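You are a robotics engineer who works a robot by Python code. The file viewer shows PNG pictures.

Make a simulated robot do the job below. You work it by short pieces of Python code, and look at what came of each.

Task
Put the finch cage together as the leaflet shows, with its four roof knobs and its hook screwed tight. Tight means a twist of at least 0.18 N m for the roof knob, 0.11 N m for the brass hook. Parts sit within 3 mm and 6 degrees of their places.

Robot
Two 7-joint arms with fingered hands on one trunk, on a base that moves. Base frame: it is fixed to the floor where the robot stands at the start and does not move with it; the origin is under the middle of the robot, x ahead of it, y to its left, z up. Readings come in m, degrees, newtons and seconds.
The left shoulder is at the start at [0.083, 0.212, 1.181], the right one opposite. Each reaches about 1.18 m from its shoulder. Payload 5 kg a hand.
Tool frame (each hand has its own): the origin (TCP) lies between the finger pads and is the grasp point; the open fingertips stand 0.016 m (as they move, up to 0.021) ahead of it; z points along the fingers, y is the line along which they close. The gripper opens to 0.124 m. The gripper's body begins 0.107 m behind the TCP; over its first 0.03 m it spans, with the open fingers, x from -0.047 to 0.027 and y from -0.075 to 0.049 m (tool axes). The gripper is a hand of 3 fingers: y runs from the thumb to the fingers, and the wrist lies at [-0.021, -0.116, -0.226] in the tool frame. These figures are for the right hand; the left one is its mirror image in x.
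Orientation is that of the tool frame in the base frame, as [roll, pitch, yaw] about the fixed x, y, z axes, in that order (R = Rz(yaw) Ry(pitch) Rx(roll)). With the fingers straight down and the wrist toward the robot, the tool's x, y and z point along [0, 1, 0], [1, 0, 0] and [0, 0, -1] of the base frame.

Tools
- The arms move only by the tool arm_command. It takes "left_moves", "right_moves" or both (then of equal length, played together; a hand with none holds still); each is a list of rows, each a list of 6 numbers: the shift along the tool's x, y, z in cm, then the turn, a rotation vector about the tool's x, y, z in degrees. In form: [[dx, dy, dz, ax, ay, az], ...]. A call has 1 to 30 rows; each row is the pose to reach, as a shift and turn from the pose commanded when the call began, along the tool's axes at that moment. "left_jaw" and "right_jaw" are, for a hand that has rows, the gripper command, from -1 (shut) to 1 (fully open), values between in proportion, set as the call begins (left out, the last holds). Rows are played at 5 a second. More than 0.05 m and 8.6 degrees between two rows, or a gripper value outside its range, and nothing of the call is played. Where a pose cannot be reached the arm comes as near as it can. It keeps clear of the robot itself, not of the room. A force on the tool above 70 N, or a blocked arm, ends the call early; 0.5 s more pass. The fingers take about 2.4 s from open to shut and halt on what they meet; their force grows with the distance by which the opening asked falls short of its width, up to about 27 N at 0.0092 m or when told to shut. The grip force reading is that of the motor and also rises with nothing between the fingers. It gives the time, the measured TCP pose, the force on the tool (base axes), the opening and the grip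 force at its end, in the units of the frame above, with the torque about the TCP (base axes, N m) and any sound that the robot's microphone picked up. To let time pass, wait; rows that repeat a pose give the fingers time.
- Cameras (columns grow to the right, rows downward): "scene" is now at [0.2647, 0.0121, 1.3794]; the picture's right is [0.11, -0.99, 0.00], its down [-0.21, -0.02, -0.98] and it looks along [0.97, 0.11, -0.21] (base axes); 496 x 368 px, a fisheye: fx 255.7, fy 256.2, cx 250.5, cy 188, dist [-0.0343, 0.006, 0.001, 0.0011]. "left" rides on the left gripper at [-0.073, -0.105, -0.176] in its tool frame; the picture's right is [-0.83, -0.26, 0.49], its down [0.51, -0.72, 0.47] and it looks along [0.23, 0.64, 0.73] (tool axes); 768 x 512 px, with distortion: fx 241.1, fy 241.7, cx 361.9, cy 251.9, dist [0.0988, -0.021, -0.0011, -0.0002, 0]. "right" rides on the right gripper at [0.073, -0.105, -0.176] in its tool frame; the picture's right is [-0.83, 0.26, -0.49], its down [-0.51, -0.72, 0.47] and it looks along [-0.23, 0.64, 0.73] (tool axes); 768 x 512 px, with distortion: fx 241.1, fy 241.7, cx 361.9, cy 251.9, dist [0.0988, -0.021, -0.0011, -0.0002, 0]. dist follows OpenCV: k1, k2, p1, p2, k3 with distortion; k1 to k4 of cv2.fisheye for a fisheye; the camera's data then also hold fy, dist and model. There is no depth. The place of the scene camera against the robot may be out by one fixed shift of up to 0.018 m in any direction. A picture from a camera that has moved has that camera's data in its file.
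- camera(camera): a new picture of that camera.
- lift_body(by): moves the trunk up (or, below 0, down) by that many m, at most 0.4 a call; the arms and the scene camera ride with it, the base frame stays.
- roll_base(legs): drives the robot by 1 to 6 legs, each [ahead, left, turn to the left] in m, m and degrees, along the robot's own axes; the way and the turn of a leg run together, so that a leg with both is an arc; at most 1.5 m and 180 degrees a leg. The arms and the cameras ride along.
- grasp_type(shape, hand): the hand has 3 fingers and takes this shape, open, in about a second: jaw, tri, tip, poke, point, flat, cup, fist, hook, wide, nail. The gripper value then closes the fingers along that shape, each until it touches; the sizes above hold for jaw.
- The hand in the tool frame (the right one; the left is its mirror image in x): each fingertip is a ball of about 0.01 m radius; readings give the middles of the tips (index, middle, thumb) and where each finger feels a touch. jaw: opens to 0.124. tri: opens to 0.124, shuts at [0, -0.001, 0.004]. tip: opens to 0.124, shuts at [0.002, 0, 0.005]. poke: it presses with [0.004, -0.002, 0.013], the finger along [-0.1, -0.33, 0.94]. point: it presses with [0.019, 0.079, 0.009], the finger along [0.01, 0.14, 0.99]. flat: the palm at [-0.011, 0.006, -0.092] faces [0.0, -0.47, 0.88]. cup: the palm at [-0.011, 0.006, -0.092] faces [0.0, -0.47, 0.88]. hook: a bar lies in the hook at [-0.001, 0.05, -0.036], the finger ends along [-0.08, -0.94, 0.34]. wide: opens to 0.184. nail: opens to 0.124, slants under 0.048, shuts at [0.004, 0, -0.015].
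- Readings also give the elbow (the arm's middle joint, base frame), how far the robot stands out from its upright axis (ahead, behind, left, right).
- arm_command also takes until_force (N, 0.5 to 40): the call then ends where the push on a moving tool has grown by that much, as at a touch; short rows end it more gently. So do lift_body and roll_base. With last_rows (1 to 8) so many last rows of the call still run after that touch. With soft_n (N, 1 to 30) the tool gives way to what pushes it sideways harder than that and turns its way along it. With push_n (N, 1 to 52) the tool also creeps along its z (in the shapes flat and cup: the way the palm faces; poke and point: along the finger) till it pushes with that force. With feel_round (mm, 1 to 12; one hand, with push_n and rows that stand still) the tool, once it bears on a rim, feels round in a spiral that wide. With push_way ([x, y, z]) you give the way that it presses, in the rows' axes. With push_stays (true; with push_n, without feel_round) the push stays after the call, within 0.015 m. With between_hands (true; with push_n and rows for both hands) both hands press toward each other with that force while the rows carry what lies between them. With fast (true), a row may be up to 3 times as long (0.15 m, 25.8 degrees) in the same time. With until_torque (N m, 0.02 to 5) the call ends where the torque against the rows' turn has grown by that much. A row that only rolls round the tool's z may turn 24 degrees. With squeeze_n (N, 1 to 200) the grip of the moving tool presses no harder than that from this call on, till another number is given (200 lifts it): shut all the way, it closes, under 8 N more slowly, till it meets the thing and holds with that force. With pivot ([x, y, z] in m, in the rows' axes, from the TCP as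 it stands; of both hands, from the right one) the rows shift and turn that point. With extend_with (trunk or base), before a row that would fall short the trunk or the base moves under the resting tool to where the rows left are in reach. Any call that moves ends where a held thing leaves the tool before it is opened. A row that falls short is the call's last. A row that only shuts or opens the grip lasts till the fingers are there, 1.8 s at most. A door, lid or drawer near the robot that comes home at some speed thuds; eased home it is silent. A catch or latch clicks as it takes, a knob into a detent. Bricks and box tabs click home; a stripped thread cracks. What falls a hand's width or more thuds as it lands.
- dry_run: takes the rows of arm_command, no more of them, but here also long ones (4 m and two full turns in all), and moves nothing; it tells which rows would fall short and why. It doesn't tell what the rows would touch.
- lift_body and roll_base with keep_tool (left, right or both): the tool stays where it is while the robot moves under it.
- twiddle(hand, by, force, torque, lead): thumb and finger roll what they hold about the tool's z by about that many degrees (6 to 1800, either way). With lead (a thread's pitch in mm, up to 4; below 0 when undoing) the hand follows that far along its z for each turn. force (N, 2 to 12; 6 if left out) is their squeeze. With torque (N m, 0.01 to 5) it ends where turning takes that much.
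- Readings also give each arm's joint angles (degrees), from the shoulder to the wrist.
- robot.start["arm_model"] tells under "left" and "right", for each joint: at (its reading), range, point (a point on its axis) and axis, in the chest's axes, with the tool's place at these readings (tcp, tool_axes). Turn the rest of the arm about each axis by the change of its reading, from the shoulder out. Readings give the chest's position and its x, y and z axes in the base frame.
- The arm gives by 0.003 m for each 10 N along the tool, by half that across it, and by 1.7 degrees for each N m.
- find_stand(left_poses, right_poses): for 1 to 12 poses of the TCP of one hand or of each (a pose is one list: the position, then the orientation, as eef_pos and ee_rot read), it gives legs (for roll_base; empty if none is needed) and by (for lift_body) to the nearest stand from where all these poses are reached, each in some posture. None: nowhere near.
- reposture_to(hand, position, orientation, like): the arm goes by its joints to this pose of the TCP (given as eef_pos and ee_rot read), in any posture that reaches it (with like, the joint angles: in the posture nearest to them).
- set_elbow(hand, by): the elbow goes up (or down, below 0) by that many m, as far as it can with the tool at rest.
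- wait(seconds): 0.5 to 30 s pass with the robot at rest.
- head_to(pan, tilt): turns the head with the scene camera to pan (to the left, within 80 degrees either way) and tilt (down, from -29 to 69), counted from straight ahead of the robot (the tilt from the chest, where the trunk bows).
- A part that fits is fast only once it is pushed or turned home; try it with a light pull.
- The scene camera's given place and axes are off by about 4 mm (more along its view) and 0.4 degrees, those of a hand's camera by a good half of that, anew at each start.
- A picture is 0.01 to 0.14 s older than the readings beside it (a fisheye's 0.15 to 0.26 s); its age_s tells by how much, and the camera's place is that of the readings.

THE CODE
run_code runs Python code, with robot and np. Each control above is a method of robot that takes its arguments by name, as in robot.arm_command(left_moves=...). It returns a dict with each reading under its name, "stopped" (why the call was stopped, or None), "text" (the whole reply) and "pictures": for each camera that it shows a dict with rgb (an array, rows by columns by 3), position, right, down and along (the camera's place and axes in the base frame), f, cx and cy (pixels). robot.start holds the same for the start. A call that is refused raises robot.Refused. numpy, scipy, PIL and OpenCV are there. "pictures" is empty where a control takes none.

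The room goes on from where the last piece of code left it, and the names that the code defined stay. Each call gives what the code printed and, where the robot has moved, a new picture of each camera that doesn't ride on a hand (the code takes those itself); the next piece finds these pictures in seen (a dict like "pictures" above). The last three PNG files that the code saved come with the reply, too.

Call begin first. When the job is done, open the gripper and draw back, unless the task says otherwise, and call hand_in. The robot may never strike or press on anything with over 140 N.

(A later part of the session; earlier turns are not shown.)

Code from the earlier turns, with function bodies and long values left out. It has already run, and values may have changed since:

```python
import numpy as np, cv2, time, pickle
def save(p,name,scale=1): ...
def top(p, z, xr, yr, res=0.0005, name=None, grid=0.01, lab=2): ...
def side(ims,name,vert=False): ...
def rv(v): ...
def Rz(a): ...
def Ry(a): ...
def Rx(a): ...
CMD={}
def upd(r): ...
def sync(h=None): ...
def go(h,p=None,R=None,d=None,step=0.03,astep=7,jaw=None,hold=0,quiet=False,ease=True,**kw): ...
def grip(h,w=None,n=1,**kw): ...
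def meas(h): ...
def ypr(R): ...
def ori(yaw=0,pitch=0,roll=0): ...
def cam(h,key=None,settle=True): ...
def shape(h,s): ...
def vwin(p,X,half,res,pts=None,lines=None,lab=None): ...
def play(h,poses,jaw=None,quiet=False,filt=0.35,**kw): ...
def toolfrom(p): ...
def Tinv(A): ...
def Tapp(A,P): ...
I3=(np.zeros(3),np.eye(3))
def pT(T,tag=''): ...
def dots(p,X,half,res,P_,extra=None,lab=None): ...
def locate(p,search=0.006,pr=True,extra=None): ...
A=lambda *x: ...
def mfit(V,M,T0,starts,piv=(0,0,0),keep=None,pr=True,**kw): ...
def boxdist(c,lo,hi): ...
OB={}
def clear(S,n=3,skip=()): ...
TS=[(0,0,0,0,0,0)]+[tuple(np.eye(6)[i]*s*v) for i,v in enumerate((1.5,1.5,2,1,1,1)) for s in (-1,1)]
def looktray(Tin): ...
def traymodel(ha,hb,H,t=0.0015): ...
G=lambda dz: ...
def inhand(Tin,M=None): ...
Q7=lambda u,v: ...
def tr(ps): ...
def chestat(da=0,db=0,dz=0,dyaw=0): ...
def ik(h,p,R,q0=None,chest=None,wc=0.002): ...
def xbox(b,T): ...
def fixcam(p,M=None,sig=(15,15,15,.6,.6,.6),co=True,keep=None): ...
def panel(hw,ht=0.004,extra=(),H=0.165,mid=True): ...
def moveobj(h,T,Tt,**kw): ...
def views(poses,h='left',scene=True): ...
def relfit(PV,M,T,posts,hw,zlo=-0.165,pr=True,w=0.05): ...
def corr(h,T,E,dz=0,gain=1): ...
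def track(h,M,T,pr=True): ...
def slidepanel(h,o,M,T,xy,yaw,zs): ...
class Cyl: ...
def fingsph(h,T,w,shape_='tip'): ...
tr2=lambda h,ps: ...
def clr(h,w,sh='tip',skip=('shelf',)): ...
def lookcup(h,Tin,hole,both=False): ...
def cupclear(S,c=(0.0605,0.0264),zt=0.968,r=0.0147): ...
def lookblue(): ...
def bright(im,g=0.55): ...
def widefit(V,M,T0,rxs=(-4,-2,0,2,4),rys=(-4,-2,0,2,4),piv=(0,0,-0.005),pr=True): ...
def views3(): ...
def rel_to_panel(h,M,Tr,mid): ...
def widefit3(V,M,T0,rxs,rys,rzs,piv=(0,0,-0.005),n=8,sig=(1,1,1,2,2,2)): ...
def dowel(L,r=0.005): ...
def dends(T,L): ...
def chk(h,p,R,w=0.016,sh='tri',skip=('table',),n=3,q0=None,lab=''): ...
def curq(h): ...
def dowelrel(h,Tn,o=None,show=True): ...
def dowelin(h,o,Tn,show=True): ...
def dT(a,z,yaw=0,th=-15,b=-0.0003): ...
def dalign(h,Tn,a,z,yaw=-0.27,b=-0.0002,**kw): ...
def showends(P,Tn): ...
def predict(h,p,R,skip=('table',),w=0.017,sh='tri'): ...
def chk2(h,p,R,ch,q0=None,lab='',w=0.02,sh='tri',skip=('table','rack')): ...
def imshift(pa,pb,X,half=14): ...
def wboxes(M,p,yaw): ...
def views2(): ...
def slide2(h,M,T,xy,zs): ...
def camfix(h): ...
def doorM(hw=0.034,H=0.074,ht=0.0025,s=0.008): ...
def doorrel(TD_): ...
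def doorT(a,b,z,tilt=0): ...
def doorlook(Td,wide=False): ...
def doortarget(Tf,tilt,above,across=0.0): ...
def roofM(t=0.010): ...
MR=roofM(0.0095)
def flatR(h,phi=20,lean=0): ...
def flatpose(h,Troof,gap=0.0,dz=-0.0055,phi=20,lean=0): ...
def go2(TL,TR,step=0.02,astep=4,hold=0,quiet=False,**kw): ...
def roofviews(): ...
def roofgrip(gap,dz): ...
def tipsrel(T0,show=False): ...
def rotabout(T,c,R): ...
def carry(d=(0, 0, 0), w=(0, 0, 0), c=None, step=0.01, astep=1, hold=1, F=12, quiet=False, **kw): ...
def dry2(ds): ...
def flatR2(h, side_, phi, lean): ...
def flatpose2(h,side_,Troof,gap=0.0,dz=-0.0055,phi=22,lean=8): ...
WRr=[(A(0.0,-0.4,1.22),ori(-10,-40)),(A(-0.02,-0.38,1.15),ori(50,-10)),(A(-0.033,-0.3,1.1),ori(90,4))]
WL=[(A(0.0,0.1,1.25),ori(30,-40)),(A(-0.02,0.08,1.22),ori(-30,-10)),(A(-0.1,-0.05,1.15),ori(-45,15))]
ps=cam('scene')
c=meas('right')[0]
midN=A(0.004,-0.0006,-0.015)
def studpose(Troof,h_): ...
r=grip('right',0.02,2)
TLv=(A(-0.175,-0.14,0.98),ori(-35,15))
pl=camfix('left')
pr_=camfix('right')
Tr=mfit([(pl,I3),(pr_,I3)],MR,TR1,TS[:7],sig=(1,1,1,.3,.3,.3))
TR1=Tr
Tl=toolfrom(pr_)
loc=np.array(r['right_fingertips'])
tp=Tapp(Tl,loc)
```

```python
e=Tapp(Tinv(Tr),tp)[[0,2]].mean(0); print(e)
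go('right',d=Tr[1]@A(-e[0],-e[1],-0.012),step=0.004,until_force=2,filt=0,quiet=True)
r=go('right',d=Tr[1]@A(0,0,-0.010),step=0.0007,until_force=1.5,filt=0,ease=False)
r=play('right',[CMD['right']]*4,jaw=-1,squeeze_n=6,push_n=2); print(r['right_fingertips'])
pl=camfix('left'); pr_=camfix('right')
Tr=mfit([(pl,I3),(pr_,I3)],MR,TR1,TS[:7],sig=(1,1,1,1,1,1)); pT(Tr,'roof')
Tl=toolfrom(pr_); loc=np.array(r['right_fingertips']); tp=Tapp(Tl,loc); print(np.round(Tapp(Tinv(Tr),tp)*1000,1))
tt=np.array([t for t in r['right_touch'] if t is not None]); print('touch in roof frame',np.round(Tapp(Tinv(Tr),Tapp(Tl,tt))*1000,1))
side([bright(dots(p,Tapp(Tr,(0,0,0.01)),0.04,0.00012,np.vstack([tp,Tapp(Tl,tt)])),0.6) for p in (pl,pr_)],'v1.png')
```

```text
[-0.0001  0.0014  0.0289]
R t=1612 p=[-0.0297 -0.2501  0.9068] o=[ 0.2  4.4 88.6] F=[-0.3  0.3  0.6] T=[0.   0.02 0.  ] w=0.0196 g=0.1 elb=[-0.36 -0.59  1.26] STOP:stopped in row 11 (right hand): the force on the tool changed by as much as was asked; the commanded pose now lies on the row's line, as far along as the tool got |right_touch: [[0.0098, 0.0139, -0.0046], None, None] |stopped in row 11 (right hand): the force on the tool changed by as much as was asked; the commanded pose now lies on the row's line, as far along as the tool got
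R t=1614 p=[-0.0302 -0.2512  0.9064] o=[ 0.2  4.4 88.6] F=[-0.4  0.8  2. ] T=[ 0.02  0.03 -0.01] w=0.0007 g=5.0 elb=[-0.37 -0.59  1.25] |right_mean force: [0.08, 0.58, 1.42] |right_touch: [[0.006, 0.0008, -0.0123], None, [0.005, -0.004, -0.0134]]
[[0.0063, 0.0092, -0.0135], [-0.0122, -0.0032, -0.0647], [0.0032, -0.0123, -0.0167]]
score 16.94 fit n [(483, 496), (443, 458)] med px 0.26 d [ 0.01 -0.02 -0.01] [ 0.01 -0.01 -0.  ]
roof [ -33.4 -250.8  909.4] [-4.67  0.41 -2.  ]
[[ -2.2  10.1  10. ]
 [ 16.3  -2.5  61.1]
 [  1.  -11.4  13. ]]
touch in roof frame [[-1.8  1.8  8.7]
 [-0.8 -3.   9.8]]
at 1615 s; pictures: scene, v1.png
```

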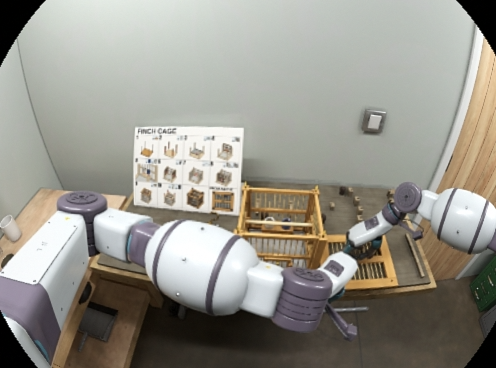

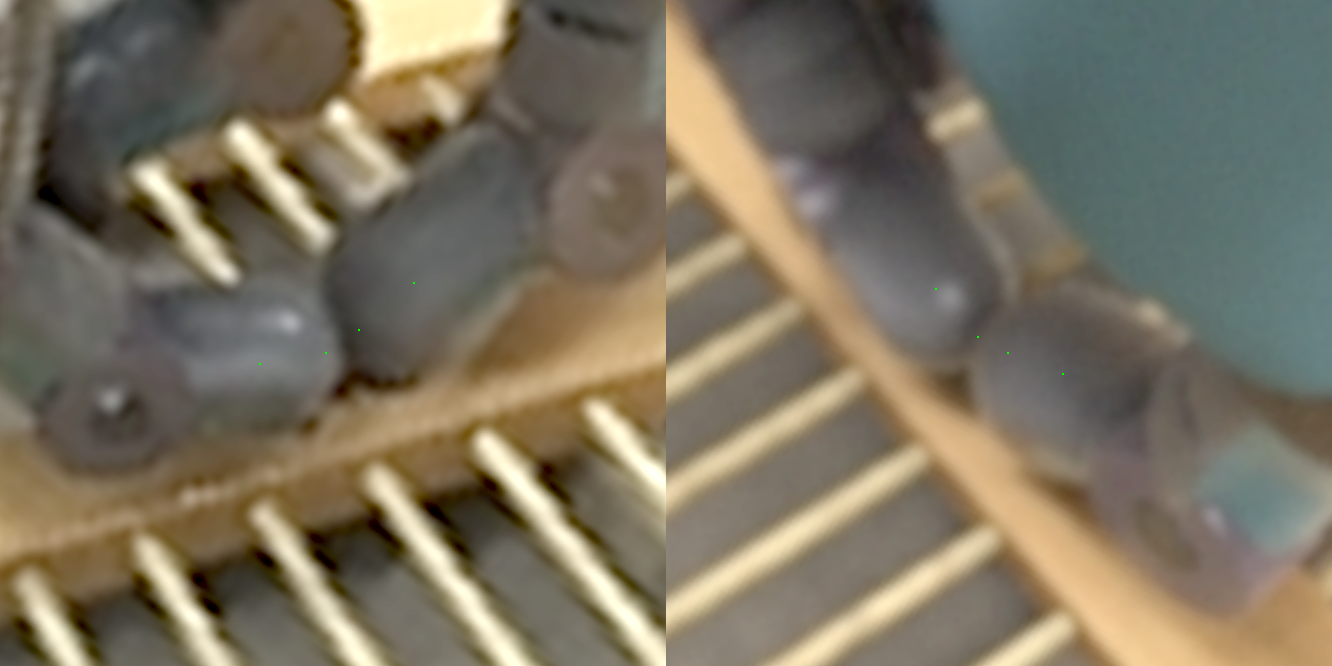

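```python
import inspect, time
pL=cam('left'); pR=cam('right',None,False); pS=cam('scene',None,False)
save(pL,'v1.png',1.5); save(pR,'v2.png',1.5); save(pS,'v3.png',2)
r=robot.wait(seconds=0.5); print(r['text'])
print(OB.keys() if isinstance(OB,dict) else OB)
```

```text
time: 1615.9
left_eef_pos: [0.6341, -0.1886, 0.9816]
left_ee_rot: [164.9, 0.0, 62.4]
left_wrist_force: [-1.4, 0.1, -1.0]
left_mean force: [0.28, 0.09, -0.26]
left_ft_torque: [0.0, 0.0, 0.01]
left_gripper_width: 0.0292
left_grip_force: 0.1
left_shape: tip
left_fingertips: [[-0.002, 0.0242, 0.0054], [0.0129, -0.0046, -0.057], [-0.0004, -0.0266, 0.0048]]
left_joint angles: [81.0, 26.6, -98.5, 130.9, 13.3, -74.5, 78.4]
left_elbow: [0.5266, 0.3532, 1.191]
right_eef_pos: [0.7914, -0.2811, 0.9062]
right_ee_rot: [-175.6, -0.2, -174.0]
right_wrist_force: [0.4, 1.9, 1.0]
right_mean force: [0.1, 0.99, 2.0]
right_ft_torque: [-0.04, -0.02, -0.03]
right_gripper_width: 0.0008
right_grip_force: 6.4
right_shape: nail
right_fingertips: [[0.0067, 0.0086, -0.0149], [-0.0136, -0.0033, -0.0699], [0.0032, -0.0123, -0.0167]]
right_touch: [[0.0049, 0.0017, -0.0131], -, [0.0045, -0.0039, -0.0133]]
right_joint angles: [80.7, 59.0, -87.1, 96.4, 106.4, -57.2, -61.6]
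right_elbow: [0.503, -0.6608, 1.2546]
trunk travel left (down, up): [-0.54, 0.024]
robot x, y, heading: [0.1472, -0.0994, 7.6]
stands out: [0.702, 0.26, 0.471, 0.685]
chest position: [0.1491, -0.0978, 1.3617]
chest axes: [[0.9684, 0.1282, -0.2141], [-0.1313, 0.9913, -0.0001], [0.2122, 0.0282, 0.9768]]
head pan, tilt: [4.9, 38.0]
dict_keys(['postFL', 'rodFL', 'postFR', 'rodFR', 'postBL', 'rodBL', 'postBR', 'rodBR', 'wall', 'table', 'switch', 'leaf0', 'leaf1', 'leaf2', 'leaf3', 'leaf4', 'leaf5', 'leaf6', 'leaf7', 'leaf8', 'back', 'shelf', 'door', 'k2', 'block', 'cups', 'sideR', 'brR', 'sideL', 'brL', 'k1', 'perchB', 'perchFr', 'front', 'guides', 'blocks', 'doorin', 'rails', 'roofnow'])
at 1616 s; pictures: scene, v1.png, v2.png, v3.png
```

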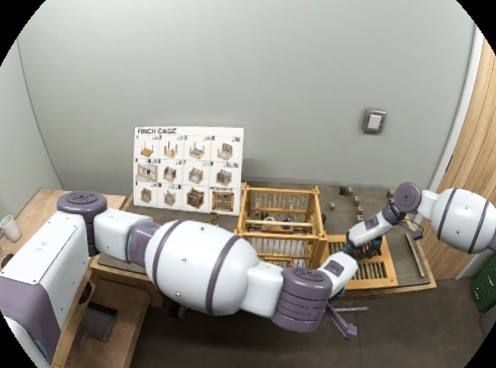

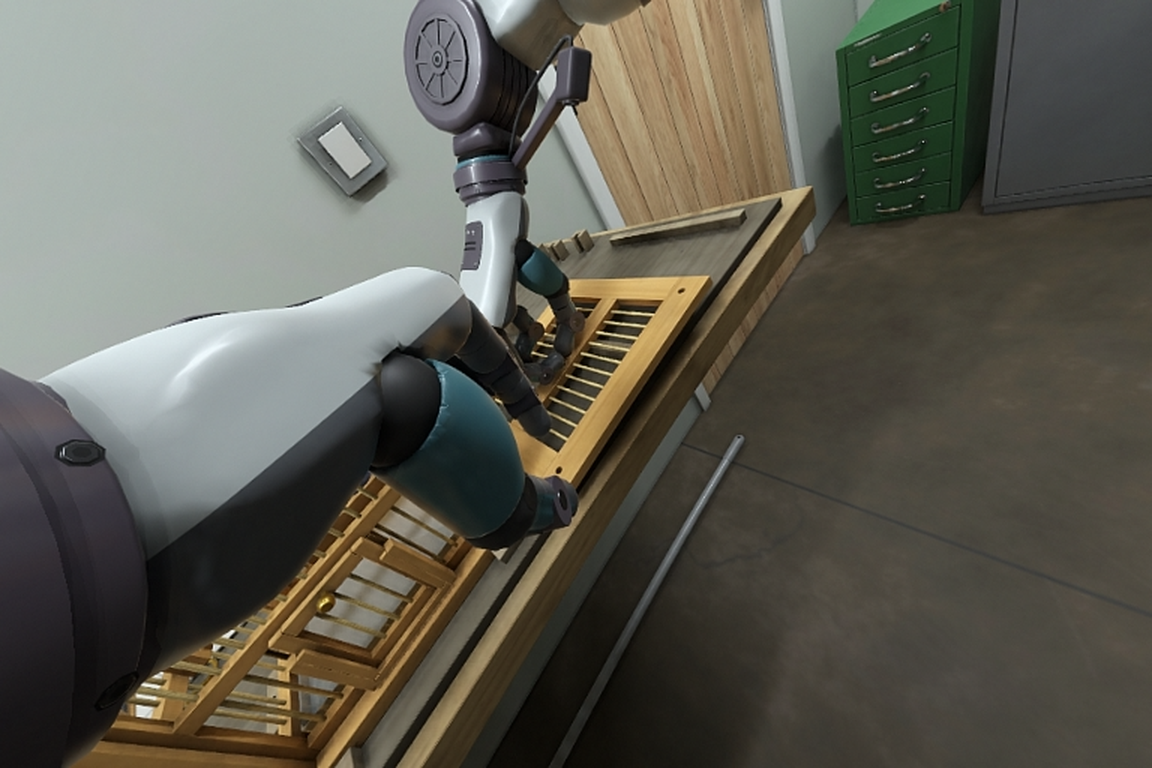

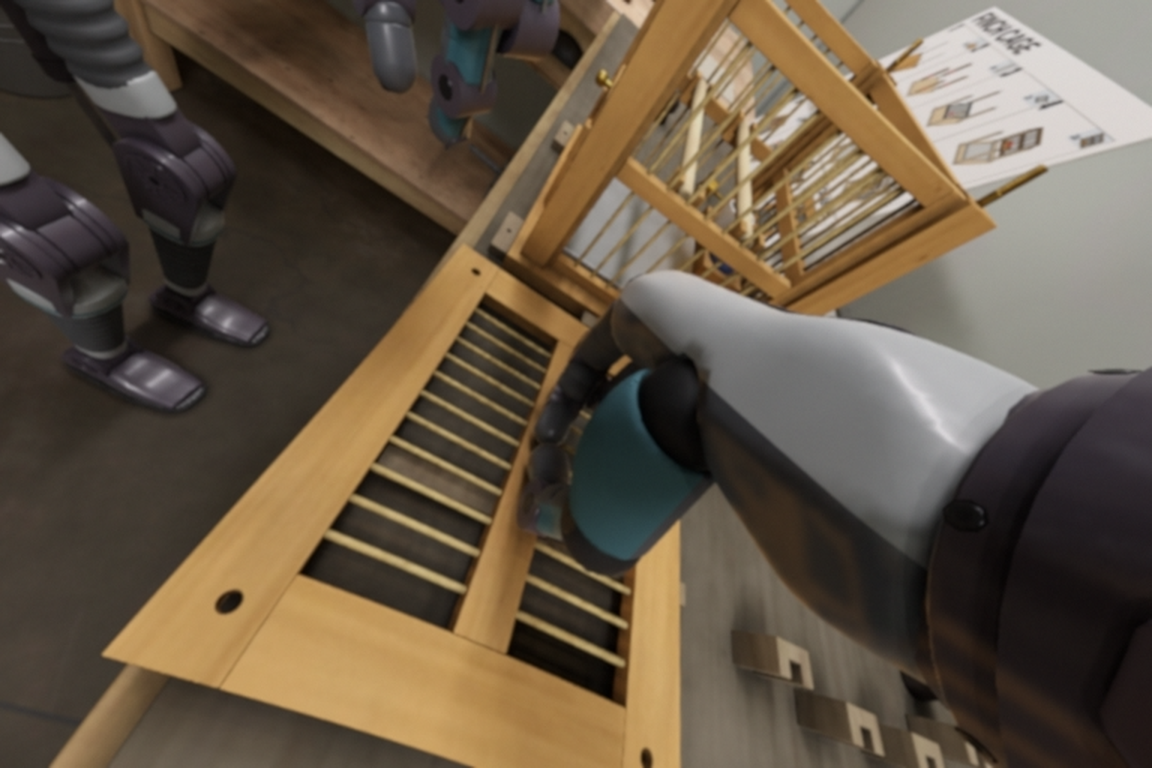

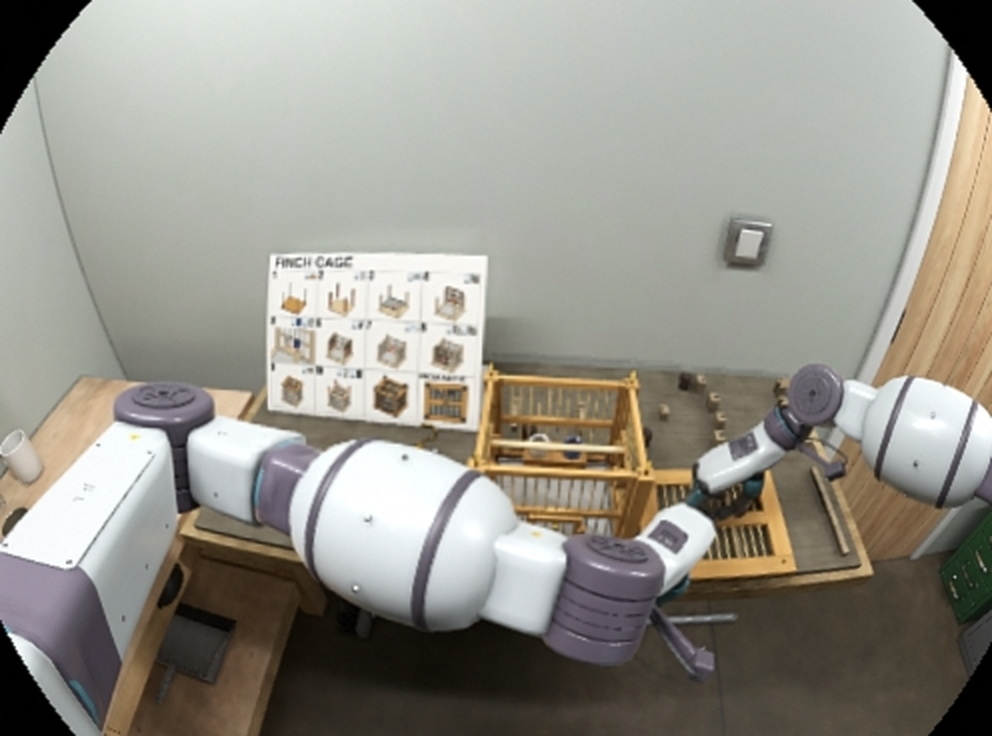

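```python
pT(TR1,'TR1'); print(midN)
pm,Rm=meas('right'); print(pm,ypr(Rm)); print(np.round(Rm,3))
print([ (j['range']) for j in robot.start['arm_model']['right']['joints']] if 'joints' in robot.start['arm_model']['right'] else robot.start['arm_model']['right'])
r=robot.wait(seconds=0.5); ft=np.array(r['right_fingertips']); 
print('tips in roof', np.round(Tapp(Tinv(TR1),Tapp((pm,Rm),ft))*1000,1))
for yaw in (90,45,0):
  for rl in (-45,-30,0,30,45):
    R=ori(yaw,0)@Ry(rl)
    for lab,c in (('now',Tapp(TR1,(0,0,0.01))),('cage',A(0,0,1.135))):
        p=c-R@midN
        q=ik('right',p,R,curq('right'))
        print(yaw,rl,lab,'z axis',np.round(R[:,2],2),np.round(q[0]),'err %.4f marg %.0f'%q[1:])
```

```text
TR1 [ -33.5 -249.8  909.4] [-4.62  0.41 -1.99]
[ 0.004  -0.0006 -0.015 ]
[-0.0301 -0.2514  0.9061] [ 0.2006  4.4    88.5954]
[[-1.     0.024 -0.005]
 [ 0.025  0.997 -0.077]
 [ 0.003 -0.077 -0.997]]
{'at': [3.57, 108.35, 40.66, 109.7, 89.04, -63.79, 34.89], 'range': [[-66.0, 170.0], [-23.0, 147.0], [-147.0, 147.0], [2.0, 144.0], [-164.0, 164.0], [-115.0, 115.0], [-172.0, 172.0]], 'point': [[0.02, -0.128, 0.0], [0.02, -0.2117, 0.0], [0.0172, -0.348, 0.0451], [0.0364, -0.6584, 0.1742], [0.141, -0.6155, 0.2663], [0.3461, -0.4615, 0.4223], [0.3972, -0.4615, 0.4019]], 'axis': [[0.0, -1.0, 0.0], [-0.9981, 0.0, -0.0622], [-0.0196, -0.9492, 0.3142], [-0.6951, 0.2388, 0.6781], [0.6832, 0.5131, 0.5196], [0.2122, -0.8203, 0.5311], [0.9286, 0.0, -0.371]], 'slides': [False, False, False, False, False, False, False], 'tcp': [0.5621, -0.4401, 0.2895], 'tool_axes': [[0.0, 1.0, 0.0001], [0.8552, -0.0001, 0.5184], [0.5184, 0.0001, -0.8552]]}
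tips in roof [[ -3.4   7.2  11.5]
 [ 16.8  -4.7  66.6]
 [  0.3 -13.6  13.3]]
90 -45 now z axis [ 0.71 -0.   -0.71] [ 46.  69. -59. 115.  71. -22. -68.] err 0.0000 marg 29
90 -45 cage z axis [ 0.71 -0.   -0.71] [ 76.  46. -67. 123.  50. -53. -27.] err 0.0001 marg 21
90 -30 now z axis [ 0.5  -0.   -0.87] [ 50.  66. -57. 110.  85. -38. -70.] err 0.0001 marg 34
90 -30 cage z axis [ 0.5  -0.   -0.87] [ 83.  44. -69. 116.  69. -57. -29.] err 0.0000 marg 28
90 0 now z axis [ 0.  0. -1.] [ 61.  56. -60.  95. 101. -67. -65.] err 0.0000 marg 48
90 0 cage z axis [ 0.  0. -1.] [ 88.  38. -72.  99. 100. -69. -34.] err 0.0000 marg 45
90 30 now z axis [-0.5   0.   -0.87] [ 74.  46. -77.  73. 120. -87. -61.] err 0.0001 marg 28
90 30 cage z axis [-0.5   0.   -0.87] [ 88.  30. -73.  79. 121. -86. -33.] err 0.0001 marg 29
90 45 now z axis [-0.71  0.   -0.71] [ 77.  40. -84.  60. 128. -97. -59.] err 0.0002 marg 18
90 45 cage z axis [-0.71  0.   -0.71] [ 87.  26. -74.  69. 130. -94. -30.] err 0.0001 marg 21
45 -45 now z axis [ 0.5  -0.5  -0.71] [ 48.  60. -65. 124.   3. -60.  17.] err 0.0001 marg 20
45 -45 cage z axis [ 0.5  -0.5  -0.71] [104.  33. -99. 124.  30. -85.  37.] err 0.0001 marg 20
45 -30 now z axis [ 0.35 -0.35 -0.87] [ 54.  63. -66. 121.  23. -53.  15.] err 0.0001 marg 23
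45 -30 cage z axis [ 0.35 -0.35 -0.87] [100.  37. -91. 121.  42. -77.  35.] err 0.0000 marg 23
45 0 now z axis [ 0.  0. -1.] [ 57.  64. -63. 109.  71. -46.  -4.] err 0.0001 marg 35
45 0 cage z axis [ 0.  0. -1.] [ 91.  43. -78. 113.  68. -64.  27.] err 0.0000 marg 31
45 30 now z axis [-0.35  0.35 -0.87] [ 52.  58. -52.  92. 107. -58. -23.] err 0.0001 marg 52
45 30 cage z axis [-0.35  0.35 -0.87] [ 76.  42. -61. 102.  94. -62.  16.] err 0.0000 marg 42
45 45 now z axis [-0.5   0.5  -0.71] [ 48.  52. -45.  82. 116. -69. -24.] err 0.0004 marg 46
45 45 cage z axis [-0.5   0.5  -0.71] [ 68.  39. -52.  97. 103. -65.  13.] err 0.0001 marg 47
0 -45 now z axis [ 0.   -0.71 -0.71] [  87.   45. -108.  115.   20. -101.   65.] err 0.0002 marg 14
0 -45 cage z axis [ 0.   -0.71 -0.71] [ 127.    8. -124.  107.   68.  -96.   80.] err 0.0001 marg 19
0 -30 now z axis [ 0.   -0.5  -0.87] [ 79.  52. -95. 118.  21. -90.  65.] err 0.0001 marg 25
0 -30 cage z axis [ 0.   -0.5  -0.87] [ 123.   18. -116.  111.   63.  -92.   83.] err 0.0001 marg 23
0 0 now z axis [ 0.  0. -1.] [ 58.  63. -68. 119.  32. -64.  63.] err 0.0000 marg 25
0 0 cage z axis [ 0.  0. -1.] [107.  37. -97. 118.  54. -80.  86.] err 0.0000 marg 26
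0 30 now z axis [ 0.    0.5  -0.87] [ 43.  68. -54. 112.  55. -33.  56.] err 0.0000 marg 32
0 30 cage z axis [ 0.    0.5  -0.87] [ 80.  47. -71. 121.  50. -63.  85.] err 0.0000 marg 23
0 45 now z axis [ 0.    0.71 -0.71] [ 32.  66. -44. 107.  82. -24.  35.] err 0.0001 marg 37
0 45 cage z axis [ 0.    0.71 -0.71] [ 67.  49. -59. 121.  50. -51.  85.] err 0.0001 marg 23
at 1632 s; pictures: scene
```

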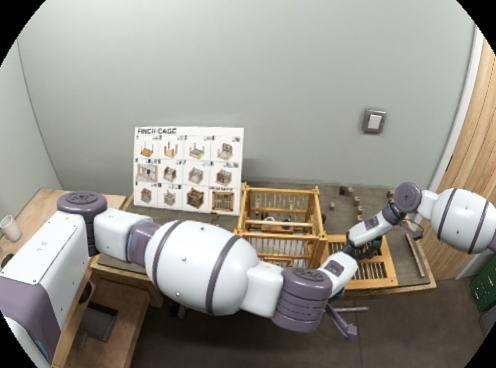

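```python
def tinfo(h,Tr=None,pr=True):
    r=robot.wait(seconds=0.5); upd(r); T=meas(h); ft=np.array(r[h+'_fingertips']); tc=r.get(h+'_touch')
    Tr=Tr if Tr is not None else I3
    out=[]
    for i,nm in enumerate(('idx','mid','thb')):
        c=Tapp(Tinv(Tr),Tapp(T,ft[i])); s=f'{nm} c {np.round(c*1000,1)}'
        t=None
        if tc is not None and not isinstance(tc,str) and tc[i] is not None and not isinstance(tc[i],str):
            t=Tapp(Tinv(Tr),Tapp(T,np.array(tc[i]))); s+=f' touch-c {np.round((t-c)*1000,1)} |{np.linalg.norm(t-c)*1000:.1f}|'
        out.append((c,t))
        if pr and (i!=1 or t is not None): print('  ',s)
    if pr: print('   F',r[h+'_mean force'],'w',r[h+'_gripper_width'],'gf',r[h+'_grip_force'],'t',r['time'])
    return out,r
r=robot.wait(seconds=0.5); print(repr(r['right_touch']))
tinfo('right',TR1)
sync('right')
grip('right',0.012,n=3); tinfo('right',TR1);
```

```text
[[0.0049, 0.0014, -0.014], None, [0.0049, -0.0041, -0.0133]]
   idx c [-2.8  6.8 11.2] touch-c [ 0.8 -7.8 -2. ] |8.1|
   thb c [  0.7 -12.9  13.9] touch-c [-2.2  7.9 -4. ] |9.1|
   F [0.25, 0.6, 1.99] w 0.0009 gf 6.4 t 1632.7
R t=1635 p=[-0.0302 -0.2512  0.9064] o=[ 0.2  4.4 88.6] F=[0.7 1.5 1.9] T=[ 0.01  0.02 -0.03] w=0.0101 g=0.1 elb=[-0.36 -0.59  1.26] |right_mean force: [-0.26, 0.37, 1.03] |right_touch: [[0.0112, 0.0077, -0.005], None, None]
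   idx c [-2.7 12.8 11.6] touch-c [ -5.2  -6.3 -10.2] |13.1|
   thb c [  0.7 -17.7  13.7]
   F [0.07, 0.66, 1.7] w 0.0099 gf 0.0 t 1635.2
at 1635 s; pictures: scene
```

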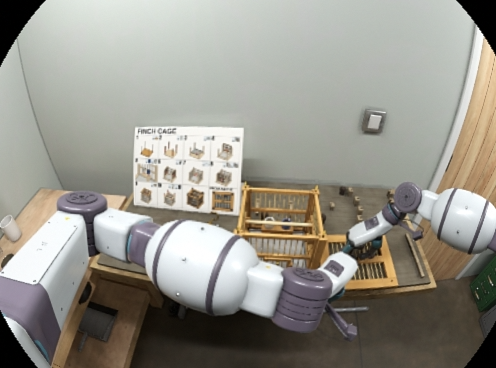

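```python
def still(h,n=3,**kw):
    r=robot.arm_command(**{h+'_moves':[[0,0,0,0,0,0]]*n},**kw); upd(r); sync(h); return r
STUD=Tapp(TR1,(-0.001,-0.003,0.0))
def studtry(rx,ry,yaw=90,sq=8,off=(0,0),close=True):
    h='right'
    grip(h,0.013,n=3)
    go(h,d=A(0,0,0.006),quiet=True)
    R=TR1[1]@ori(yaw,0)@Rx(rx)@Ry(ry)
    c=STUD+TR1[1]@A(off[0],off[1],0.0165)
    go(h,c-R@midN,R,astep=4,hold=1,quiet=True)
    go(h,d=TR1[1]@A(0,0,-0.010),step=0.001,ease=False,until_force=2.0,quiet=True); sync(h)
    print('open',rx,ry); tinfo(h,TR1)
    if close:
        still(h,6,right_jaw=-1,squeeze_n=sq,push_n=2,push_way=[float(x) for x in meas(h)[1].T@TR1[1]@A(0,0,-1)])
        print('shut'); return tinfo(h,TR1)
o=studtry(-6,0)
```

```text
R t=1636 p=[-0.0293 -0.2504  0.907 ] o=[ 0.2  4.4 88.6] F=[-0.9  0.2  1.5] T=[0.   0.02 0.01] w=0.0139 g=0.1 elb=[-0.36 -0.59  1.26] |right_mean force: [-0.43, -0.27, 1.2] |right_touch: [[0.0101, 0.011, -0.0049], None, None]
R t=1640 p=[-0.0293 -0.2497  0.9077] o=[ 0.2 -1.2 87.9] F=[0.1 0.4 0.9] T=[-0.05 -0.04 -0.02] w=0.0132 g=0.1 elb=[-0.38 -0.6   1.25] STOP:stopped in row 7 (right hand): the force on the tool changed by as much as was asked; the commanded pose now lies on the row's line, as far along as the tool got |right_touch: [None, None, [0.0025, -0.018, -0.0065]] |stopped in row 7 (right hand): the force on the tool changed by as much as was asked; the commanded pose now lies on the row's line, as far along as the tool got
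open -6 0
   idx c [-1.2 16.1 13.9]
   thb c [  1.5 -18.5  13.8] touch-c [ -1.5  -0.2 -11.4] |11.5|
   F [-0.25, 0.47, 1.15] w 0.0132 gf 0.1 t 1640.1
shut
   idx c [-3.8  6.3 12.5] touch-c [ 2.4 -5.5 -4. ] |7.2|
   thb c [  0.  -14.8  11.7] touch-c [-1.4  8.7 -5.2] |10.2|
   F [0.77, 0.03, 2.86] w 0.0012 gf 7.6 t 1642.9
at 1643 s; pictures: scene
```

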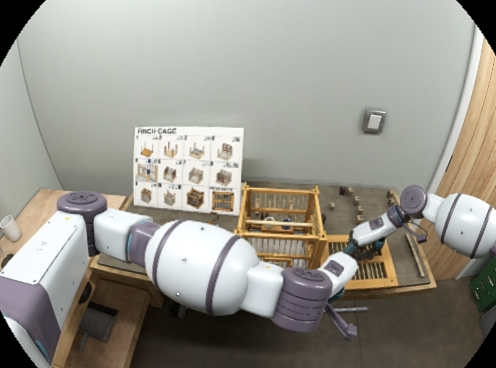

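```python
for i in range(3):
    go('right',d=A(0,0,0.0012),step=0.0006,ease=False,quiet=True,hold=1); print(np.round(meas('right')[0]*1000,1)); tinfo('right',TR1)
```

```text
[ -30.6 -251.5  906.5]
   idx c [-3.5  5.9 13.5] touch-c [ 1.3 -6.1 -4.4] |7.6|
   thb c [  0.3 -14.6  13.1] touch-c [-0.6  8.3 -4.7] |9.6|
   F [0.45, 1.14, 0.39] w 0.0012 gf 8.0 t 1644.1
[ -30.4 -251.8  909.1]
   idx c [-2.9  4.5 14.5] touch-c [ 2.1 -6.4 -5.7] |8.8|
   thb c [ -0.  -15.6  15.4] touch-c [-0.3  8.3 -7.1] |10.9|
   F [-0.2, 0.53, 1.27] w 0.0 gf 3.7 t 1645.7
[ -30.6 -252.   908.3]
   idx c [-2.9  4.3 13.6] touch-c [ 2.3 -6.5 -6.2] |9.3|
   thb c [ -0.  -15.8  14.5] touch-c [-1.2  9.2 -7. ] |11.6|
   F [-0.65, 0.53, 0.67] w 0.0 gf 2.9 t 1647.3
at 1647 s; pictures: scene
```

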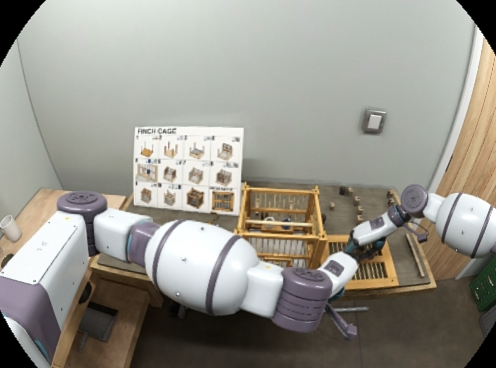

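```python
RU=np.array([[0,1,0],[0,0,1],[1,0,0]],float).T; RD=np.array([[0,-1,0],[0,0,-1],[1,0,0]],float).T
print(OB['table'],OB['shelf'],OB['roofnow'],OB['rails'])
for ch_,lab in (((0,0,0,0),'now'),((-0.12,0,-0.1,0),'back.12 dn.1'),((-0.15,0,-0.25,0),'back.15 dn.25')):
  ch=chestat(*ch_)
  for nm,R0 in (('up',RU),('down',RD)):
    for yaw in (0,25):
      out=[]
      for p in (A(-0.16,-0.25,0.905),A(-0.16,-0.25,1.13),A(-0.09,0,1.13)):
        q=ik('right',p,Rz(yaw)@R0,None,ch)
        out.append('%s e%.3f m%.0f'%(np.round(q[0]).astype(int).tolist(),q[1],q[2]))
      print(lab,nm,yaw,' | '.join(out))
```

```text
((-0.15, -0.53, 0), (0.378, 0.59, 0.892)) ((0.04, -0.049, 0.934), (0.085, 0.048, 0.948)) ((-0.14, -0.373, 0.89), (0.075, -0.13, 0.919)) ((-0.12, -0.47, 0.89), (0.1, -0.3, 0.903))
now up 0 [-5, 42, -33, 105, 55, 70, -37] e0.000 m39 | [6, 67, -44, 135, 82, 75, -60] e0.001 m9 | [14, 22, -45, 125, 74, 49, -83] e0.000 m19
now up 25 [-7, 43, -23, 100, 32, 63, -1] e0.000 m44 | [-1, 75, -33, 129, 69, 65, -26] e0.000 m15 | [12, 31, -36, 125, 63, 30, -47] e0.000 m19
now down 0 [30, 67, -71, 136, -19, -67, -90] e0.000 m8 | [116, 80, -122, 144, 34, -55, -102] e0.887 m0 | [110, 25, -115, 139, 31, -96, -60] e0.000 m5
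now down 25 [31, 78, -70, 133, -19, -34, -98] e0.000 m11 | [4, 108, -24, 144, 0, -18, -89] e0.386 m0 | [84, 46, -91, 143, 20, -77, -103] e0.000 m1
back.12 dn.1 up 0 [24, 55, -57, 109, 80, 74, -49] e0.000 m35 | [39, 69, -57, 133, 103, 70, -65] e0.000 m11 | [28, 17, -38, 120, 94, 41, -96] e0.000 m24
back.12 dn.1 up 25 [25, 60, -54, 103, 62, 65, -16] e0.000 m41 | [35, 76, -50, 126, 85, 55, -27] e0.000 m18 | [31, 30, -36, 120, 90, 25, -64] e0.000 m24
back.12 dn.1 down 0 [55, 66, -74, 134, 4, -68, -98] e0.000 m10 | [95, 71, -84, 144, 37, -77, -102] e0.000 m0 | [114, 31, -104, 127, 41, -86, -78] e0.000 m17
back.12 dn.1 down 25 [64, 77, -84, 130, 14, -34, -116] e0.000 m14 | [91, 84, -80, 139, 55, -47, -136] e0.000 m5 | [100, 45, -89, 130, 40, -66, -110] e0.000 m14
back.15 dn.25 up 0 [35, 62, -56, 123, 96, 69, -59] e0.000 m21 | [53, 70, -50, 137, 126, 63, -76] e0.000 m7 | [54, 25, -49, 124, 121, 59, -109] e0.000 m20
back.15 dn.25 up 25 [33, 69, -52, 116, 76, 56, -22] e0.000 m28 | [50, 80, -46, 130, 104, 43, -33] e0.000 m14 | [70, 45, -64, 123, 123, 47, -72] e0.000 m21
back.15 dn.25 down 0 [82, 69, -81, 138, 26, -73, -102] e0.000 m6 | [117, 68, -85, 136, 58, -80, -109] e0.000 m8 | [126, 32, -97, 120, 57, -84, -88] e0.000 m24
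back.15 dn.25 down 25 [87, 80, -87, 134, 43, -41, -131] e0.000 m10 | [109, 78, -76, 132, 76, -59, -145] e0.000 m12 | [116, 44, -86, 123, 60, -67, -117] e0.000 m21
at 1647 s; pictures: none, as the robot has not moved
```

```python
o=studtry(-3,0,sq=5)
go('right',d=A(-0.015,0,0),step=0.0015,ease=False,hold=1); tinfo('right',TR1)
pR=camfix('right')
T0=(TR1[0]+A(-0.014,0,0),TR1[1])
TR2=mfit([(pR,I3)],MR,T0,TS[:7],sig=(4,4,2,1,1,2))
side([dots(pR,TR2[0],0.17,0.00036,MR.pts(TR2,pR))],'v1.png')
```

```text
R t=1649 p=[-0.0304 -0.2522  0.9079] o=[ 0.4 -1.4 88. ] F=[-0.1  0.2  0.8] T=[ 0.02 -0.02  0.01] w=0.0126 g=0.1 elb=[-0.38 -0.6   1.25] |right_mean force: [-0.23, 0.34, 0.28]
R t=1653 p=[-0.0303 -0.2522  0.907 ] o=[ 0.5  1.5 87.8] F=[ 0.9 -0.6  0.5] T=[ 0.01 -0.   -0.03] w=0.0126 g=0.1 elb=[-0.37 -0.59  1.25] STOP:stopped in row 9 (right hand): the force on the tool changed by as much as was asked; the commanded pose now lies on the row's line, as far along as the tool got |right_touch: [None, None, [0.0027, -0.0188, -0.0067]] |stopped in row 9 (right hand): the force on the tool changed by as much as was asked; the commanded pose now lies on the row's line, as far along as the tool got
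open -3 0
   idx c [-1.9 14.8 11.8]
   thb c [ -0.2 -19.5  12.4] touch-c [  0.7  -0.1 -10.5] |10.5|
   F [-0.13, -0.63, 1.42] w 0.0126 gf 0.1 t 1653.2
shut
   idx c [-0.2  5.7 12.8] touch-c [ 1.1 -6.3 -3.1] |7.1|
   thb c [  3.5 -14.8  13.2] touch-c [-2.3  7.4 -1.3] |7.8|
   F [-0.12, -0.52, 0.83] w 0.0016 gf 3.1 t 1656.4
R t=1659 p=[-0.0445 -0.2504  0.9069] o=[ 0.5  1.5 87.9] F=[2.2 1.1 3.3] T=[-0.04  0.02  0.02] w=0.0011 g=4.2 elb=[-0.38 -0.6   1.25] |right_touch: [[0.0052, 0.0014, -0.0118], None, [0.0031, -0.0053, -0.0132]]
   idx c [-16.4   7.2  13. ] touch-c [-0.1 -6.5 -4.5] |7.9|
   thb c [-13.5 -13.9  13.7] touch-c [-0.5  8.8 -2.9] |9.3|
   F [1.71, 1.22, 2.82] w 0.0017 gf 4.9 t 1659.3
score 8.17 fit n [(434, 447)] med px 0.15 d [ 0.   -0.01 -0.  ] [ 0.    0.01 -0.  ]
at 1660 s; pictures: scene, v1.png
```

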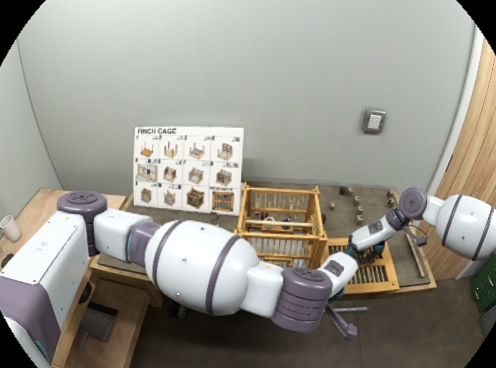

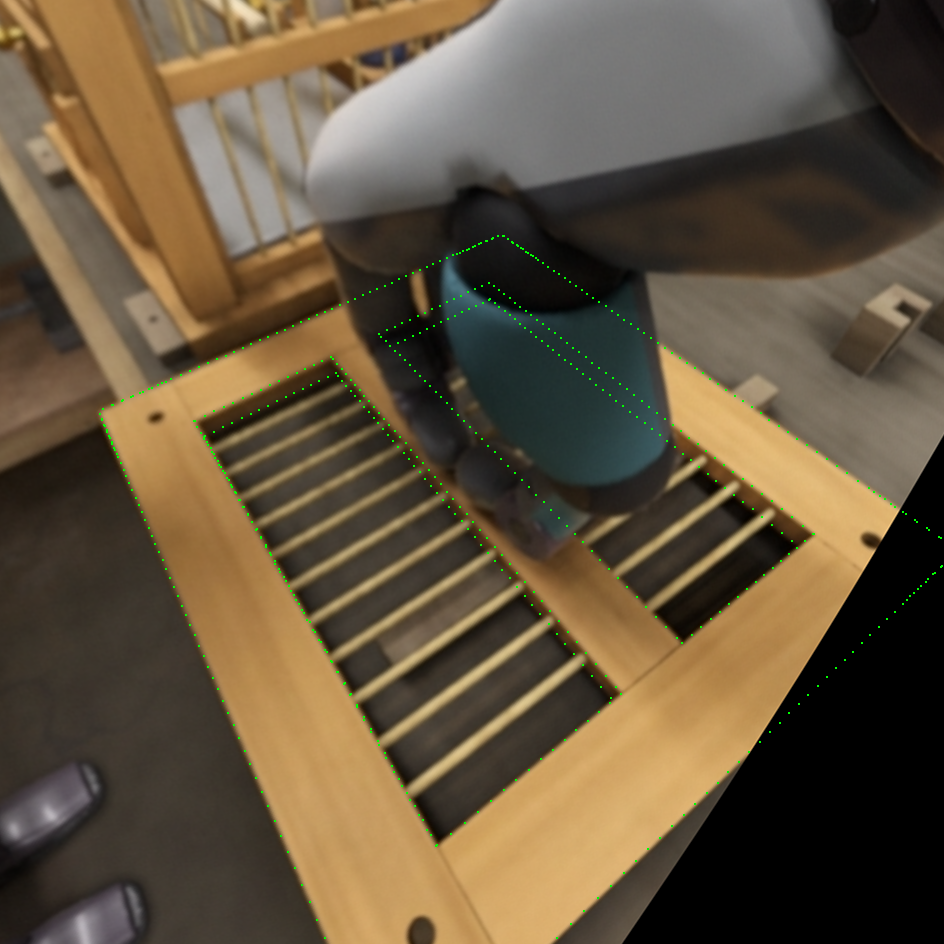

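```python
pT(TR2,'TR2')
pL=cam('left')
pL=locate(pL)
print(pL['position'],pR['position'])
ims=[top(p,0.89,(-0.2,-0.06),(-0.45,-0.02),res=0.0004) for p in (pR,pL)]
print(type(ims[0]))
side([i[0] if isinstance(i,tuple) else i for i in ims],'v1.png',vert=True)
```

```text
TR2 [ -47.6 -251.6  909.7] [-4.56 -0.01 -1.32]
loc left [('s3', 0.0)] [ 0.3  0.7 -0.2] [-0.31  0.02 -0.13]
[-0.3344 -0.1161  1.1221] [-0.1181 -0.3459  1.0844]
<class 'PIL.Image.Image'>
at 1660 s; pictures: scene, v1.png
```

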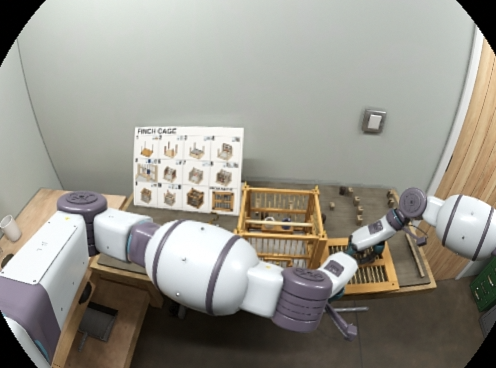

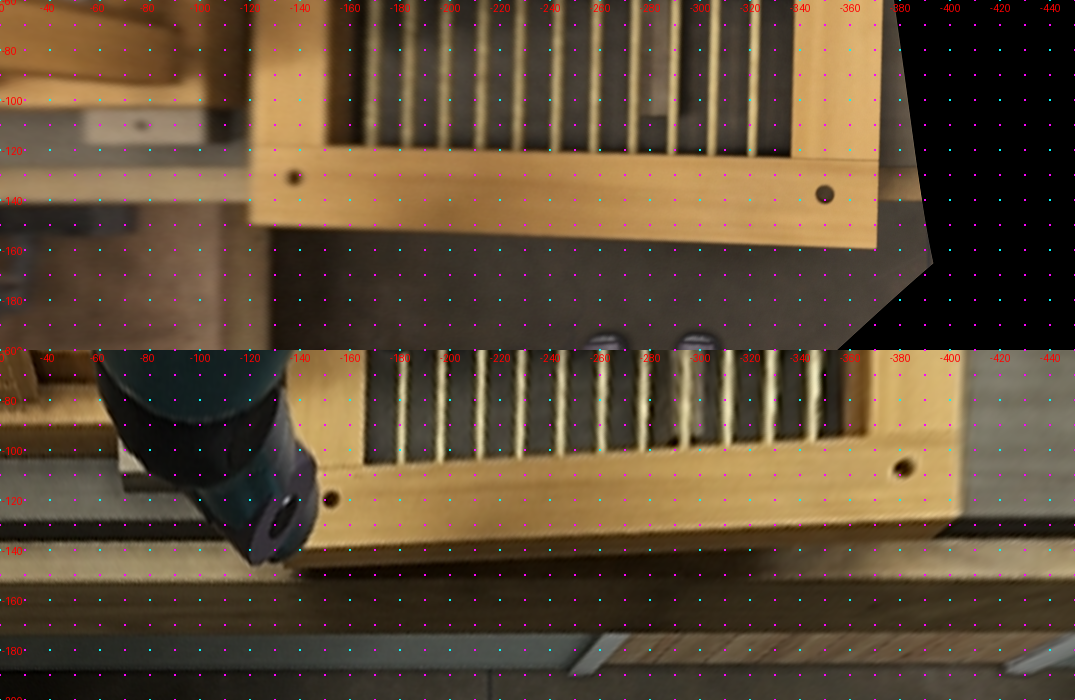

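```python
go('right',d=A(-0.015,0,0),step=0.0015,ease=False,hold=1); tinfo('right',TR2)
go('right',d=A(-0.014,0,0),step=0.0015,ease=False,hold=1); tinfo('right',TR2)
pR=camfix('right')
T0=(TR2[0]+A(-0.029,0,0),TR2[1])
TR3=mfit([(pR,I3)],MR,T0,TS[:7],sig=(4,4,2,1,1,2)); pT(TR3,'TR3')
side([dots(pR,TR3[0],0.17,0.00045,MR.pts(TR3,pR))],'v1.png')
```

```text
R t=1663 p=[-0.0616 -0.2525  0.9052] o=[ 0.5  1.5 87.9] F=[ 0.1 -0.6  0.7] T=[-0.01  0.01  0.  ] w=0.0001 g=3.3 elb=[-0.39 -0.61  1.25] STOP:stopped in row 11 (right hand): the held thing left the tool; the commanded pose is now the measured one |stopped in row 11 (right hand): the held thing left the tool; the commanded pose is now the measured one
   idx c [-21.4   3.8  10.9]
   thb c [-17.3 -10.6  11.5]
   F [0.0, -0.26, 0.35] w 0.0001 gf 2.7 t 1663.8
R t=1666 p=[-0.0752 -0.2528  0.9051] o=[ 0.5  1.5 87.9] F=[-0.1 -0.9  0.3] T=[ 0.06 -0.04  0.02] w=0.0001 g=5.2 elb=[-0.4  -0.61  1.25]
   idx c [-34.3   2.6  10.3]
   thb c [-30.8 -10.8  11.4]
   F [0.0, 0.37, -0.27] w 0.0001 gf 5.5 t 1666.7
score 3.63 fit n [(191, 437)] med px 0.17 d [-0.31  0.07  0.28] [-0.1  -0.07  0.16]
TR3 [ -77.8 -251.9  909.7] [-4.49 -0.31  0.28]
at 1667 s; pictures: scene, v1.png
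```

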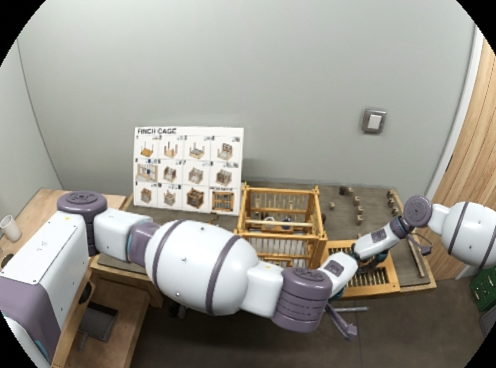

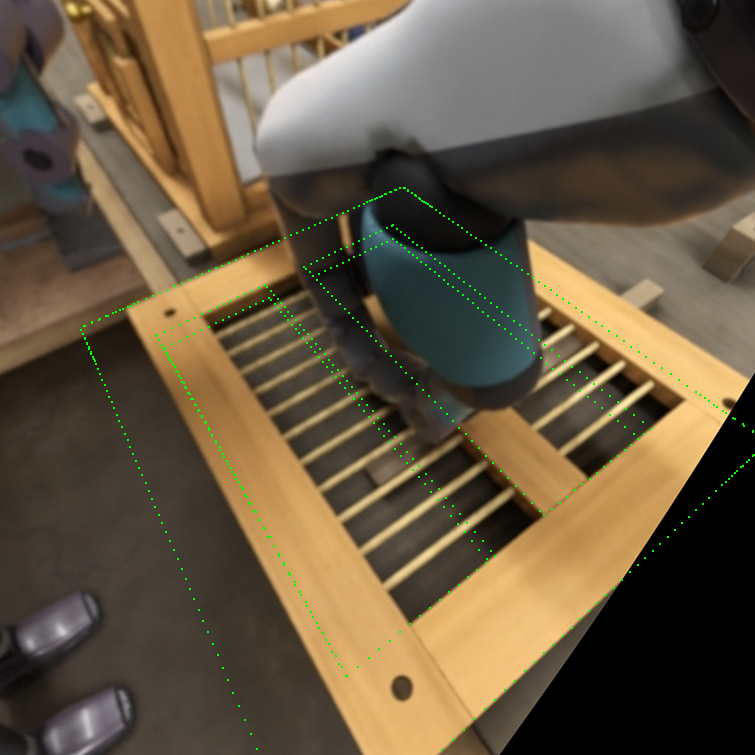

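```python
TR3=mfit([(pR,I3)],MR,(TR2[0]+A(-0.006,0,0),TR2[1]),TS,sig=(4,4,2,1,1,2)); pT(TR3,'TR3')
sync('right'); go('right',d=A(0,0,0.035),step=0.006)
R=ori(90,0)
c=Tapp(TR3,(0.103+0.02,0,0)); c[1]=-0.250; c[2]=0.945
chk('right',c-R@midN-A(0,0,0.038),R,w=0.001,sh='tip',skip=('table','roofnow','rails'),q0=curq('right'))
go('right',c-R@midN,R,step=0.015,hold=1)
pR=camfix('right')
TR3=mfit([(pR,I3)],MR,TR3,TS[:7],sig=(4,4,2,1,1,2)); pT(TR3,'TR3')
side([dots(pR,TR3[0],0.19,0.00045,MR.pts(TR3,pR))],'v1.png')
print('tool by vision',toolfrom(pR)[0],meas('right')[0])
```

```text
score 8.79 fit n [(347, 355)] med px 0.14 d [ 0.01 -0.    0.  ] [-0.01  0.02 -0.01]
TR3 [ -54.2 -251.5  909.6] [-4.66  0.16  0.46]
R t=1669 p=[-0.0757 -0.2517  0.9416] o=[ 0.5  1.5 87.9] F=[ 0.5 -0.5  0.6] T=[-0.01 -0.03  0.03] w=0.0001 g=4.7 elb=[-0.41 -0.62  1.27]
 right [ 68.  46. -63.  75. 103. -71. -73.] err 0.0001 marg 44 arm [(0.071, 7, 'k2'), (0.082, 11, 'block')] fing [(0.043, 23, 'k2'), (0.044, 6, 'blocks')]
R t=1673 p=[ 0.073  -0.2494  0.9292] o=[ 0.1  0.2 89.8] F=[-0.1  0.5  0. ] T=[ 0.01  0.03 -0.02] w=0.0001 g=4.9 elb=[-0.3  -0.54  1.24]
score 8.40 fit n [(578, 597)] med px 0.19 d [-0.03  0.   -0.01] [ 0.01 -0.03 -0.  ]
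TR3 [ -56.2 -251.2  909.1] [-4.55  0.1  -0.35]
tool by vision [ 0.0729 -0.2497  0.9292] [ 0.0731 -0.2493  0.9292]
at 1673 s; pictures: scene, v1.png
```

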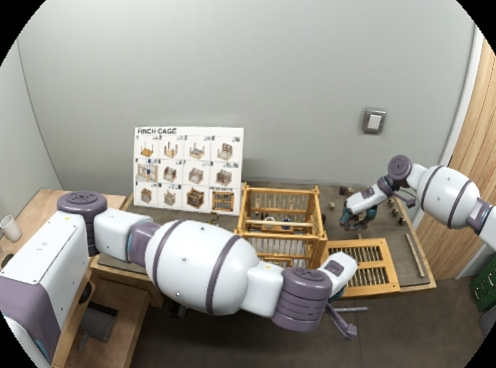

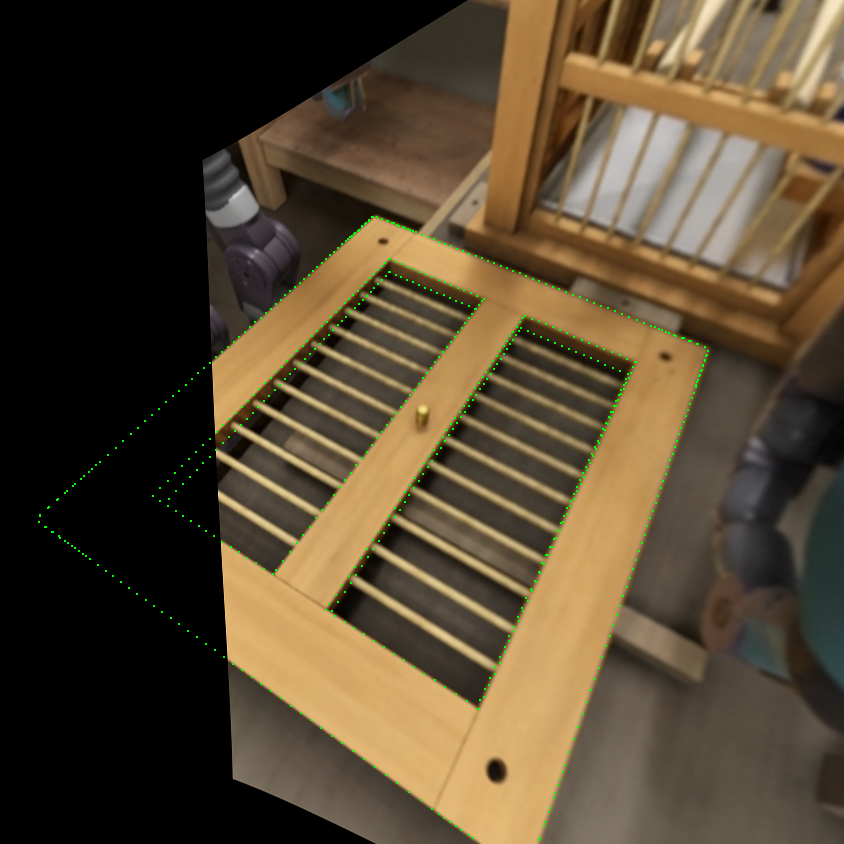

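```python
go('right',A(0.073,-0.2494,0.8935),R,step=0.004,until_force=4); tinfo('right')
go('right',A(0.051,-0.2494,0.8935),R,step=0.002,ease=False,hold=1); tinfo('right')
pR=camfix('right')
TR4=mfit([(pR,I3)],MR,(TR3[0]+A(-0.009,0,0),TR3[1]),TS,sig=(4,4,2,1,1,2)); pT(TR4,'TR4')
side([dots(pR,TR4[0],0.19,0.00055,MR.pts(TR4,pR))],'v1.png')
```

```text
R t=1676 p=[ 0.0728 -0.2479  0.8939] o=[ 0.1  0.2 89.8] F=[0.6 0.6 0.5] T=[0.01 0.01 0.02] w=0.0001 g=5.5 elb=[-0.3  -0.53  1.22]
   idx c [  66.  -243.4  908.9]
   thb c [  69.7 -256.8  910.9]
   F [0.09, -0.1, -0.08] w 0.0001 gf 5.4 t 1676.6
R t=1679 p=[ 0.0536 -0.25    0.8934] o=[ 0.2 -0.2 90.2] F=[ 1.2 -0.2  0.5] T=[ 0.01  0.03 -0.05] w=0.0001 g=5.2 elb=[-0.31 -0.54  1.22]
   idx c [  46.5 -245.4  908. ]
   thb c [  50.3 -258.7  909.9]
   F [0.93, 0.24, 0.27] w 0.0001 gf 5.2 t 1679.5
score 7.84 fit n [(551, 588)] med px 0.13 d [ 0.  0. -0.] [-0.01  0.01 -0.  ]
TR4 [ -64.6 -250.2  909.2] [-4.63  0.03 -0.56]
at 1680 s; pictures: scene, v1.png
```

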